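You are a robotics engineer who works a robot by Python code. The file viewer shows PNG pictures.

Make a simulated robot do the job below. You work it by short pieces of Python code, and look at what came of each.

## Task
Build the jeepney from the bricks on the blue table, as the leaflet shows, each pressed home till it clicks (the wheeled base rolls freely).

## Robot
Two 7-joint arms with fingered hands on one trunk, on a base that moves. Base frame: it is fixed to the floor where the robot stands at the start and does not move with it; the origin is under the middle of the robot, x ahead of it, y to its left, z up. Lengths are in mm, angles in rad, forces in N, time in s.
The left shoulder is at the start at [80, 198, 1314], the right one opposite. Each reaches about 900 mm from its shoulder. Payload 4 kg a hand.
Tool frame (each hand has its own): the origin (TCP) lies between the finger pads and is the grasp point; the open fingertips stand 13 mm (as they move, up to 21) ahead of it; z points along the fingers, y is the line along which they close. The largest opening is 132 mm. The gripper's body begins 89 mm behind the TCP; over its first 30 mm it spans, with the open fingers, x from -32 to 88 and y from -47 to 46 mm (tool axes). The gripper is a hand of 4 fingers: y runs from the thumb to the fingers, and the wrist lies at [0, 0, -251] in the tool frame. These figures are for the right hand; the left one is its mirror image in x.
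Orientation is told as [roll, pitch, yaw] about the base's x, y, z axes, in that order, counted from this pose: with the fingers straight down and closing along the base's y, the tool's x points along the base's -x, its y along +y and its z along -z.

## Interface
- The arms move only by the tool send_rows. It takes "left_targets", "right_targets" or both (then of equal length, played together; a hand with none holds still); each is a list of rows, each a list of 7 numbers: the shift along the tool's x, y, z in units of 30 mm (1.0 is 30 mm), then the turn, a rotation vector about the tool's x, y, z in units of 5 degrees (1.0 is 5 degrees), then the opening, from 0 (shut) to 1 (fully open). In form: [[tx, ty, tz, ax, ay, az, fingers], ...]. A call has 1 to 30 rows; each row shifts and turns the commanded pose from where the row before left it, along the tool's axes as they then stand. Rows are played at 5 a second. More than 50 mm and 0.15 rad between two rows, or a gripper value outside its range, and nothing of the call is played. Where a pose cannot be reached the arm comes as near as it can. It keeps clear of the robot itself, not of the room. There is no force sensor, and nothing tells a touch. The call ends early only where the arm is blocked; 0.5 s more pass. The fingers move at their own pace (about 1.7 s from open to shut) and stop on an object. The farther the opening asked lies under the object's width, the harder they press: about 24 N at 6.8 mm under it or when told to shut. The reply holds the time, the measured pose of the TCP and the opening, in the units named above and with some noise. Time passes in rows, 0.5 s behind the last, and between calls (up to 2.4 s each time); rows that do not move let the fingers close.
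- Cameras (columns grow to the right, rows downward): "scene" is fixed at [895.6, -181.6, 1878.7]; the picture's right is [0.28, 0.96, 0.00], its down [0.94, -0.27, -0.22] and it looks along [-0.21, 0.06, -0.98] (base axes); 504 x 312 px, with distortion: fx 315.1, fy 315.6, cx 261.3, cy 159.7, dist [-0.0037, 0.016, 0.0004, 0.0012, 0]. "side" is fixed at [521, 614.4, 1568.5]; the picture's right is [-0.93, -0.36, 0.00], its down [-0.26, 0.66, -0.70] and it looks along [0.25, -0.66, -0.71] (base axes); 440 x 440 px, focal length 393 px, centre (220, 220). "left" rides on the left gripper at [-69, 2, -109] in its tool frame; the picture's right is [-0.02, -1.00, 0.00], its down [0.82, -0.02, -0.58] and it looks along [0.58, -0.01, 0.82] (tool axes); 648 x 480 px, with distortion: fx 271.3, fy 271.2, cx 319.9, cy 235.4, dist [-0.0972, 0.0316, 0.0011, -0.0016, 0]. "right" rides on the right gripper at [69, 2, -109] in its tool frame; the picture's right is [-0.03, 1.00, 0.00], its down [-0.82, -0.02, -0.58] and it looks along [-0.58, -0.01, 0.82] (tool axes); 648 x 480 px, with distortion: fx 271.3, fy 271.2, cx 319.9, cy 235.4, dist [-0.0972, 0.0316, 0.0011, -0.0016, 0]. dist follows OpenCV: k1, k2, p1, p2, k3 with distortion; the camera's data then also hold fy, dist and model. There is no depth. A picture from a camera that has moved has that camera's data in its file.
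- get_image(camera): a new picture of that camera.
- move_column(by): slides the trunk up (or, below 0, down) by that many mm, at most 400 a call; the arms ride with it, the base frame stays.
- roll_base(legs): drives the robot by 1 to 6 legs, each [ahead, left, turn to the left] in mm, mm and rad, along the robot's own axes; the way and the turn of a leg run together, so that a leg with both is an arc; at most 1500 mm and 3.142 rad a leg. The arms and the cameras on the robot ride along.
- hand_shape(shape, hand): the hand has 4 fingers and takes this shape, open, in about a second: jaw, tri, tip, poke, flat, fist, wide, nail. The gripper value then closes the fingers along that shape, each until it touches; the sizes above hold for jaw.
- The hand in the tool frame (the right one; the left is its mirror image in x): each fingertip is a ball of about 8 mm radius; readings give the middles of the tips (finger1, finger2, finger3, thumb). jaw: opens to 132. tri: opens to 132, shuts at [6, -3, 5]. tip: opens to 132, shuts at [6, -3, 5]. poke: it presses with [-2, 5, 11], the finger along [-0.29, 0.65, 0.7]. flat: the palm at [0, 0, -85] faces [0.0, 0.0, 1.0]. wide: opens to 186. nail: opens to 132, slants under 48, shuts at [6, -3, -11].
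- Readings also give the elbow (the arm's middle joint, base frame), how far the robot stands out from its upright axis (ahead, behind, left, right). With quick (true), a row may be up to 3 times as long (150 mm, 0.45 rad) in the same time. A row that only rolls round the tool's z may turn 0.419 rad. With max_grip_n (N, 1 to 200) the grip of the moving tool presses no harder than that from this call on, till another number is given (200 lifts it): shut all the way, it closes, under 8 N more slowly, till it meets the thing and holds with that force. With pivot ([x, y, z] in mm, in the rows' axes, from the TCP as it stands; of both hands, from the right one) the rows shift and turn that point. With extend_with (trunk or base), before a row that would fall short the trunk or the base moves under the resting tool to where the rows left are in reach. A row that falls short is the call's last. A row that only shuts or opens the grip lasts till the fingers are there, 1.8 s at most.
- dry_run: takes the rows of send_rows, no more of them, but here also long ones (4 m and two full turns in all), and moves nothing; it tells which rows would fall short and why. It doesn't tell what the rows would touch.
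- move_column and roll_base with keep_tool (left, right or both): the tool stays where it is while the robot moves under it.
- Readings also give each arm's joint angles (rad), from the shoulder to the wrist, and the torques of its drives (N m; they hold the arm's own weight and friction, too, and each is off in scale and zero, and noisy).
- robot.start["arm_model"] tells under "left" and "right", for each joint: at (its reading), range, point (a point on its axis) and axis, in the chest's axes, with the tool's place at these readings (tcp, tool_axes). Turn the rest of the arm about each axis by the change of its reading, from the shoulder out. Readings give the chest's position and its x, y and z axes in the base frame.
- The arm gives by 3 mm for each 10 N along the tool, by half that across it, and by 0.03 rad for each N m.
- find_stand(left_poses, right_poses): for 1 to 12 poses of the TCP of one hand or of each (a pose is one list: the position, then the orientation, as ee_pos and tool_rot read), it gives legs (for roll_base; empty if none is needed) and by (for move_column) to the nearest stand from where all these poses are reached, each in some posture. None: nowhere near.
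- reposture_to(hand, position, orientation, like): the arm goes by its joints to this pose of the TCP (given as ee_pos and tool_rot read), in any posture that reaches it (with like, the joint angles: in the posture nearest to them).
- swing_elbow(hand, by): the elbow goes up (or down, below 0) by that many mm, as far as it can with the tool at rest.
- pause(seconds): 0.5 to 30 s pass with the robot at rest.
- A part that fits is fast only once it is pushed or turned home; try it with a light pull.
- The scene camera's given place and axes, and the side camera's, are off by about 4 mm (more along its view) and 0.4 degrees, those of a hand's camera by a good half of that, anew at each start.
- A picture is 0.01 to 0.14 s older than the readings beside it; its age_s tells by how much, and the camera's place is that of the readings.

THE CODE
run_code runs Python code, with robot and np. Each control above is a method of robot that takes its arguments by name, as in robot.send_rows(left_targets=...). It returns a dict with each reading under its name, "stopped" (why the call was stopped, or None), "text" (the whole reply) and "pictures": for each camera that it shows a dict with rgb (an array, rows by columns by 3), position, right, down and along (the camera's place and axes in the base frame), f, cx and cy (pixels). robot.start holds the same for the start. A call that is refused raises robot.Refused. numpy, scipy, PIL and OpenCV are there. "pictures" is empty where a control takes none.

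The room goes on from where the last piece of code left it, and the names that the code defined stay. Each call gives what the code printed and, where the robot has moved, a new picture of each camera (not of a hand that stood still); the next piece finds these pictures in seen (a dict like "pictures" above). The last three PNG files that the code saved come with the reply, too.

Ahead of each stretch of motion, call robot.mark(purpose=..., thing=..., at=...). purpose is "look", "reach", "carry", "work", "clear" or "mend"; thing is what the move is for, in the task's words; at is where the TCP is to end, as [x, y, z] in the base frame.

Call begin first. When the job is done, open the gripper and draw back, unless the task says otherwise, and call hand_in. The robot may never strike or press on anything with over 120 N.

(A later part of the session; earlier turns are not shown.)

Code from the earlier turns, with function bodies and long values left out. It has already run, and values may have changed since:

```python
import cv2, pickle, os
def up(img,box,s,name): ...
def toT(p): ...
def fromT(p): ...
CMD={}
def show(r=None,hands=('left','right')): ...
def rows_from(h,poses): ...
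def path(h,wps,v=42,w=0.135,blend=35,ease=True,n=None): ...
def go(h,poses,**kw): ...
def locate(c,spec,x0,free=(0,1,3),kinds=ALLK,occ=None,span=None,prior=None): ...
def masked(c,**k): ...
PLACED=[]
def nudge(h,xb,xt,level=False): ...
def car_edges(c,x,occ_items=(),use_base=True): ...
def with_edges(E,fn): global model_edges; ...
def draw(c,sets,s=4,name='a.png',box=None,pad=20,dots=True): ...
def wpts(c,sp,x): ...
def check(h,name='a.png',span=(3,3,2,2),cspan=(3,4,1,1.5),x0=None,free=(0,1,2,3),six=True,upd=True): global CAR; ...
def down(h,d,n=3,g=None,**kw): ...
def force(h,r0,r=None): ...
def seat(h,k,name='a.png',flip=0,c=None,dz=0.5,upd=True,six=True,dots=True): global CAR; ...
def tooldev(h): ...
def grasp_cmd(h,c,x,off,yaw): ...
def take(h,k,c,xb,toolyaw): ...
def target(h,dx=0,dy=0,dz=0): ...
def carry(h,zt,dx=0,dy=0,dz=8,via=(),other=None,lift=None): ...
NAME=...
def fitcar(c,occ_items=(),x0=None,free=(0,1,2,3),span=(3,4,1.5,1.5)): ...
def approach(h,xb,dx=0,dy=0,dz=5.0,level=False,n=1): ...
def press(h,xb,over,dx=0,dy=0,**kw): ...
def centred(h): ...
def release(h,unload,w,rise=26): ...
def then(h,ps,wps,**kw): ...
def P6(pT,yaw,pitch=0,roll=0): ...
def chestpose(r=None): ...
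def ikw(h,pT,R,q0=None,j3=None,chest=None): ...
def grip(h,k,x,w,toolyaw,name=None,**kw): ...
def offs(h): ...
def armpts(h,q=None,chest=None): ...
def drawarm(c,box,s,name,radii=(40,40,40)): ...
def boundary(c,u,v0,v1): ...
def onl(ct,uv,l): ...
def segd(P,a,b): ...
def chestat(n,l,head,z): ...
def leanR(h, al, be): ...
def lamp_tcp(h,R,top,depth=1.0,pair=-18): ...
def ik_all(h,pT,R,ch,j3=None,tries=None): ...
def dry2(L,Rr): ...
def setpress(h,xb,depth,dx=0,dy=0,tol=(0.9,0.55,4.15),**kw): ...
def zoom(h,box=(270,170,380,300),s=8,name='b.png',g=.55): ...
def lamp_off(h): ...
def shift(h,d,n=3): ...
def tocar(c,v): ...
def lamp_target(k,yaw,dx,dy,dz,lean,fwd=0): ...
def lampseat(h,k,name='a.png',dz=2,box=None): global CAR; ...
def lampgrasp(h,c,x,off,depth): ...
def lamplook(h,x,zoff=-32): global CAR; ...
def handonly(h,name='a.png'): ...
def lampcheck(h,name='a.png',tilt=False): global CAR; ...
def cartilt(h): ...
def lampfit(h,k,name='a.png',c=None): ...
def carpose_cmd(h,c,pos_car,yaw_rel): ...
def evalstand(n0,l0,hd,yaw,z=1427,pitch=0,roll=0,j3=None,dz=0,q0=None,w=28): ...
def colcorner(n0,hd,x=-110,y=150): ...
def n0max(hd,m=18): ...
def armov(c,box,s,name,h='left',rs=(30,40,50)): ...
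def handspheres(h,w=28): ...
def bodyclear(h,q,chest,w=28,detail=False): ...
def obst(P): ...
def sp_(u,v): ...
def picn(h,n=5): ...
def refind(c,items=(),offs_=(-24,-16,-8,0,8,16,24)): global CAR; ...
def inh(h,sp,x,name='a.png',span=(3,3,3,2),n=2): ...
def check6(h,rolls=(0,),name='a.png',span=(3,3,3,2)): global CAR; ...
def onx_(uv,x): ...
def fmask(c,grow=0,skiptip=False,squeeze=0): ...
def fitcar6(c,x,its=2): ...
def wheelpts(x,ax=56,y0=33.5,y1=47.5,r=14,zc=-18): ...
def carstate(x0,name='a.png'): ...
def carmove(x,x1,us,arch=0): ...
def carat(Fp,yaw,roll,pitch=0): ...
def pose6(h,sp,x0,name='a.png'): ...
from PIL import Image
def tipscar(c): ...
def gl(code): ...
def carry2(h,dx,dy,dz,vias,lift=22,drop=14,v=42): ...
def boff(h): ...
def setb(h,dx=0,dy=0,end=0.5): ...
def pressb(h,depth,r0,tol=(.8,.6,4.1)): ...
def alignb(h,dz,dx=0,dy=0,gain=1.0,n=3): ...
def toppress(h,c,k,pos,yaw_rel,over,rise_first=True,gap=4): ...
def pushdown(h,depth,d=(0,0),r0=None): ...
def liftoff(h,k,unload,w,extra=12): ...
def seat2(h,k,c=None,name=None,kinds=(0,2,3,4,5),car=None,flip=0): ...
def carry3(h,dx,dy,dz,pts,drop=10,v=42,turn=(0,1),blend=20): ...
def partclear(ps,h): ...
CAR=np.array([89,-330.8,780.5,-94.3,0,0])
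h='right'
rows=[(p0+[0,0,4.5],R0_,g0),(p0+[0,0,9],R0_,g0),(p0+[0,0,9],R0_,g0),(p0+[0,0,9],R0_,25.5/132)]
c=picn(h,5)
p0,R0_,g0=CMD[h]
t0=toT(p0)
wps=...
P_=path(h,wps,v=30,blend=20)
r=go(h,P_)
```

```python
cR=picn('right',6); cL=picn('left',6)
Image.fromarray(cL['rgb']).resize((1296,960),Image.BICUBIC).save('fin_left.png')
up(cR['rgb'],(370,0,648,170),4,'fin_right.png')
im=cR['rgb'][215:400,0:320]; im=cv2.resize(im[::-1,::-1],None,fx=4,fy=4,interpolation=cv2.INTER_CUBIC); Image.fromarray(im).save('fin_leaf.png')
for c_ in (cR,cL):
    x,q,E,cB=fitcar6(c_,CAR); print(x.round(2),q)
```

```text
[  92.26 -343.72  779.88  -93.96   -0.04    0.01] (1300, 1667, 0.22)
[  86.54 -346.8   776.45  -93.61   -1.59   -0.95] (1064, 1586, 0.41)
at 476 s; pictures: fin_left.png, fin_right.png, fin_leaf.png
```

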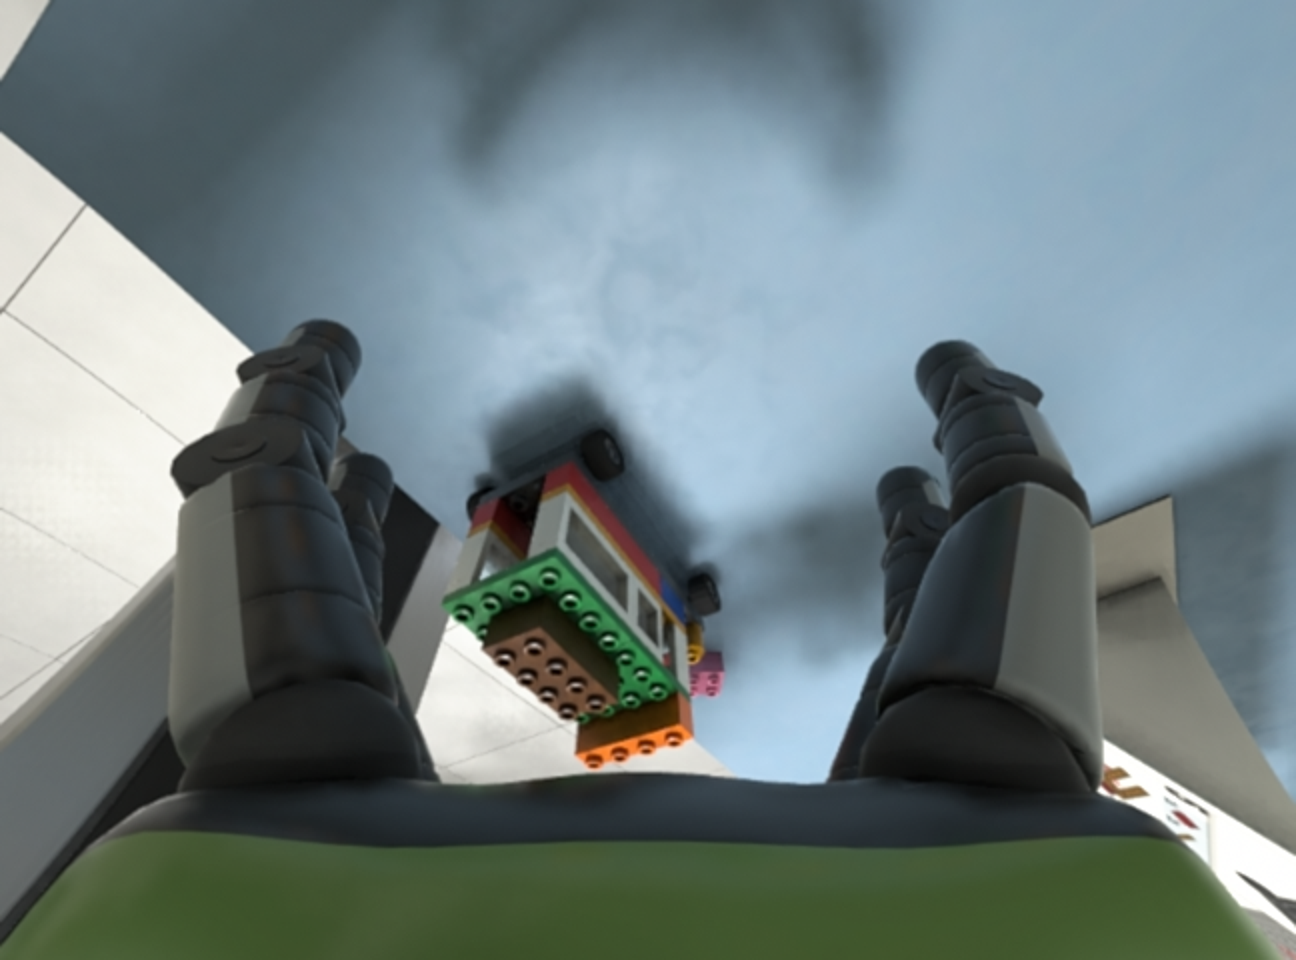

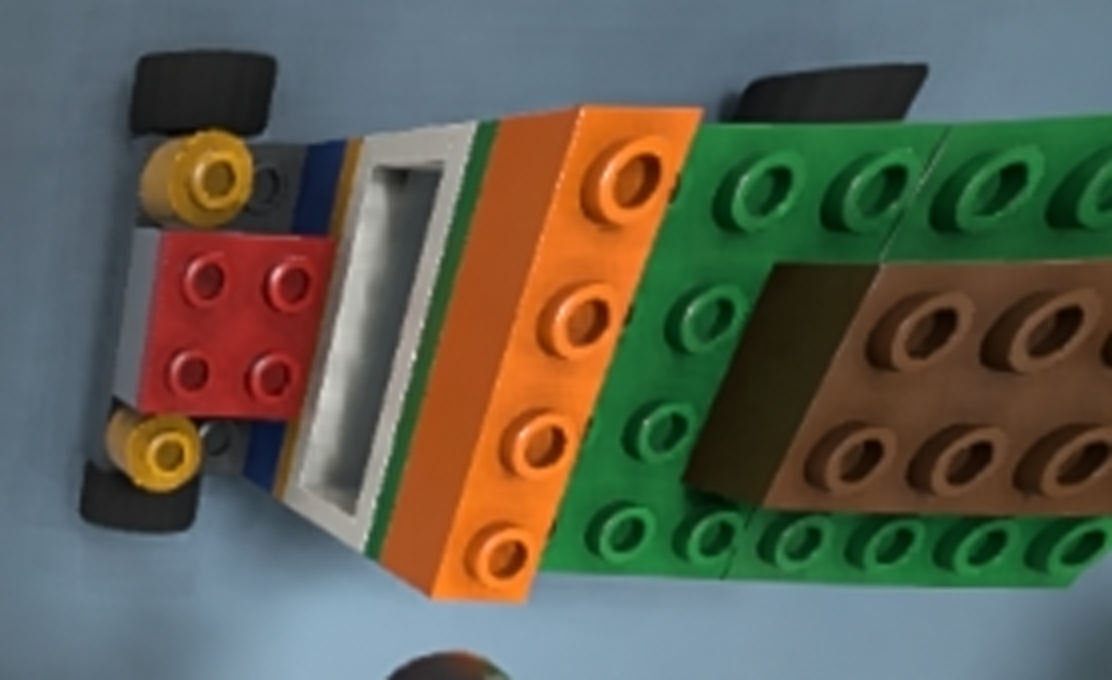

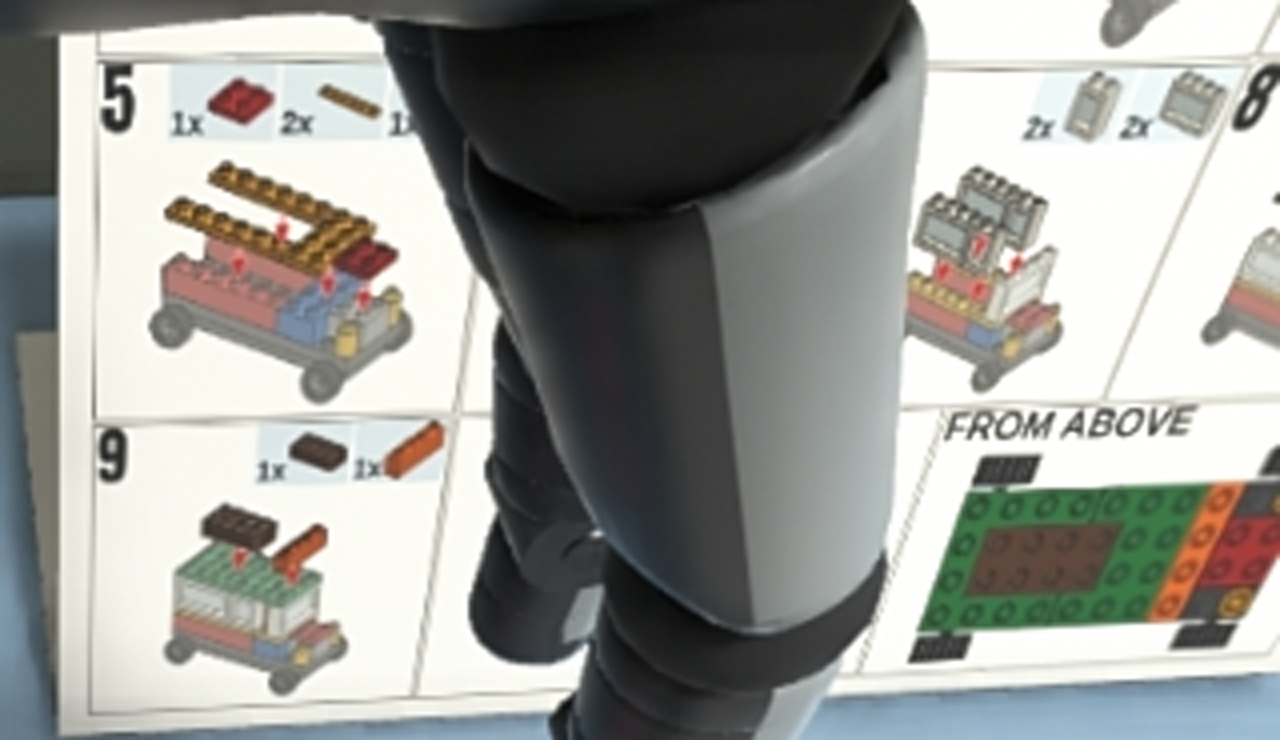

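```python
refind(cR)
for k in ('orange','brown','greenF','wind','redplate','lampN','lampF','grey'):
    try: seat2('right',k,cR)
    except Exception as e: print(k,e)
im=cL['rgb'][200:400,205:380]; im=cv2.resize(im[::-1,::-1],None,fx=6,fy=6,interpolation=cv2.INTER_CUBIC)
im=(255*(im/255.)**0.7).astype(np.uint8); Image.fromarray(im).save('fin_side.png')
s=robot.get_image(camera='scene'); print({k:s[k] for k in s if 'width' in k})
up(s['pictures']['scene']['rgb'],(200,110,400,240),5,'fin_scene.png')
```

```text
refind [(1.66, 0), (1.01, 16), (0.83, -16), (0.81, -8)] [  92.27 -343.72  779.88  -93.96]
orange up 0.17 (res 0.26) | up 0.64 roll 0.73 pitch 0.09 (217/230 res 0.25) car [  92.33 -343.76  779.95  -94.02] (1084, 1440, 0.22)
brown up 0.06 (res 0.21) | up 0.24 roll -0.00 pitch 0.27 (223/371 res 0.21) car [  92.26 -343.7   779.82  -93.96] (1076, 1291, 0.23)
greenF up -0.02 (res 0.22) | up -0.02 roll 0.41 pitch 0.23 (240/651 res 0.21) car [  92.28 -343.72  779.88  -93.98] (1062, 1411, 0.22)
wind up 27.15 (res 0.45) | up 47.08 roll -1.46 pitch -0.04 (83/240 res 0.24) car [  92.27 -343.69  779.85  -93.96] (1268, 1633, 0.23)
redplate up -0.74 (res 0.25) | up 0.39 roll 0.81 pitch 2.26 (166/192 res 0.22) car [  92.32 -343.61  779.79  -93.96] (1123, 1463, 0.21)
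lampN up 1.27 (res 0.30) | up -0.23 roll 0.76 pitch -1.24 (64/73 res 0.25) car [  92.28 -343.76  779.9   -93.95] (1234, 1596, 0.22)
lampF up -0.51 (res 0.24) | up 1.27 roll 0.54 pitch 1.56 (54/73 res 0.18) car [  92.26 -343.67  779.84  -93.96] (1241, 1601, 0.22)
grey up 52.34 (res 0.49) | up 56.18 roll 2.11 pitch 2.90 (89/216 res 0.40) car [  92.27 -343.7   779.87  -93.97] (1274, 1642, 0.23)
{}
at 476 s; pictures: fin_side.png, fin_scene.png
```

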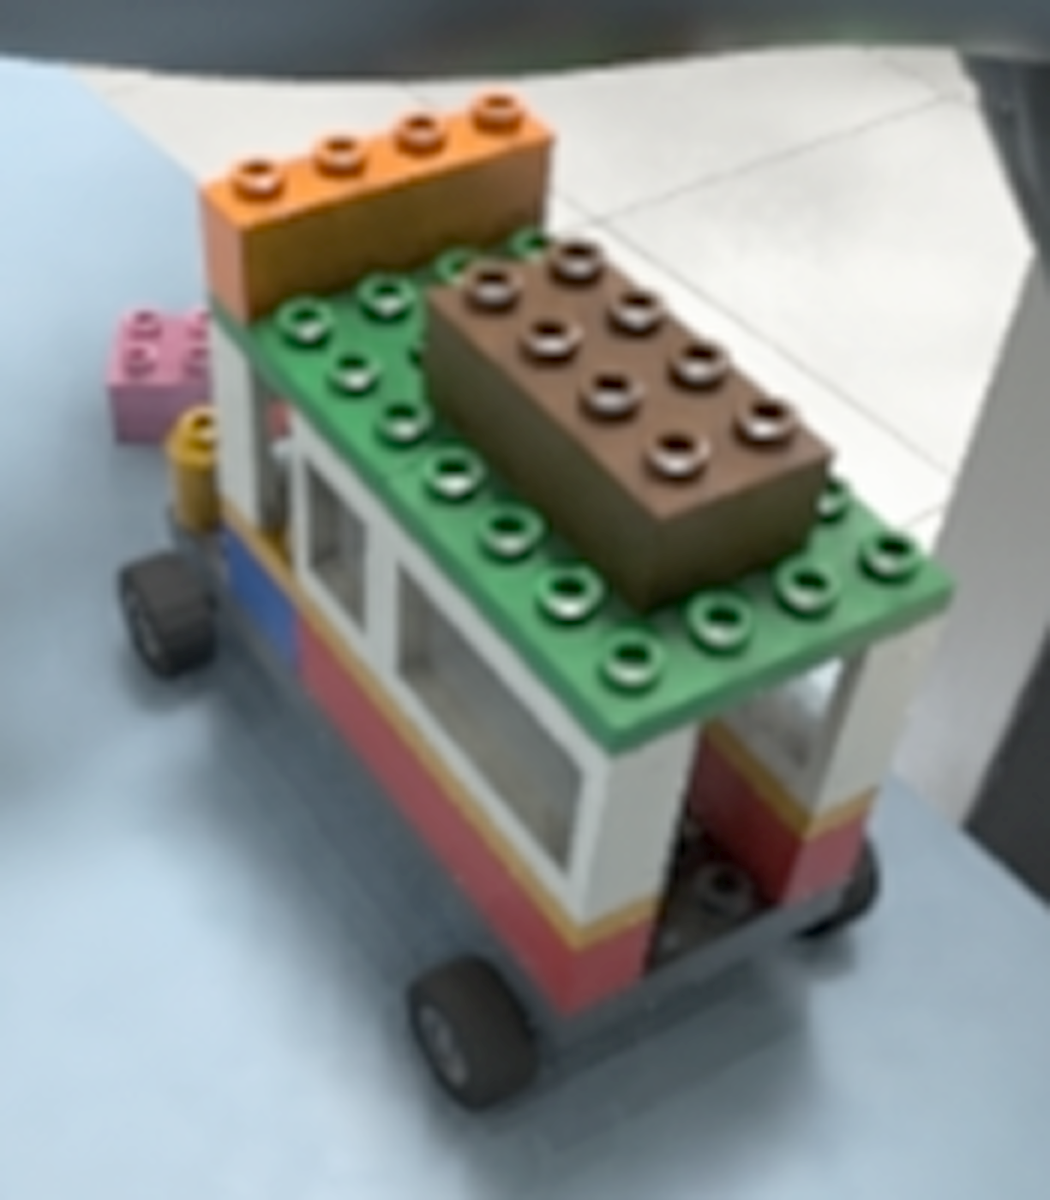

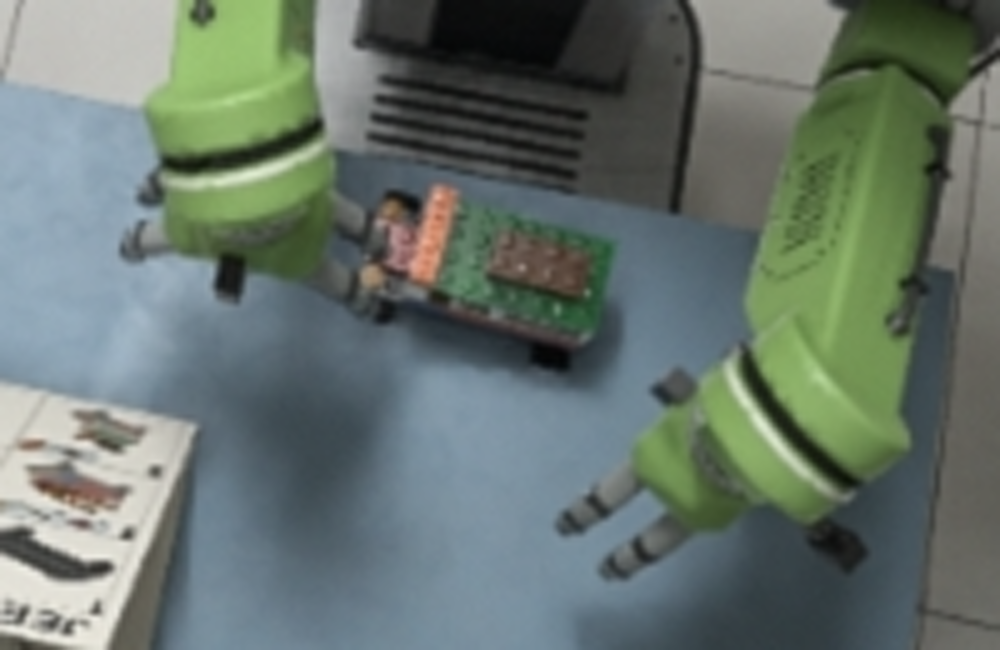

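Request:
hand_in()

```text
Handed in.
```

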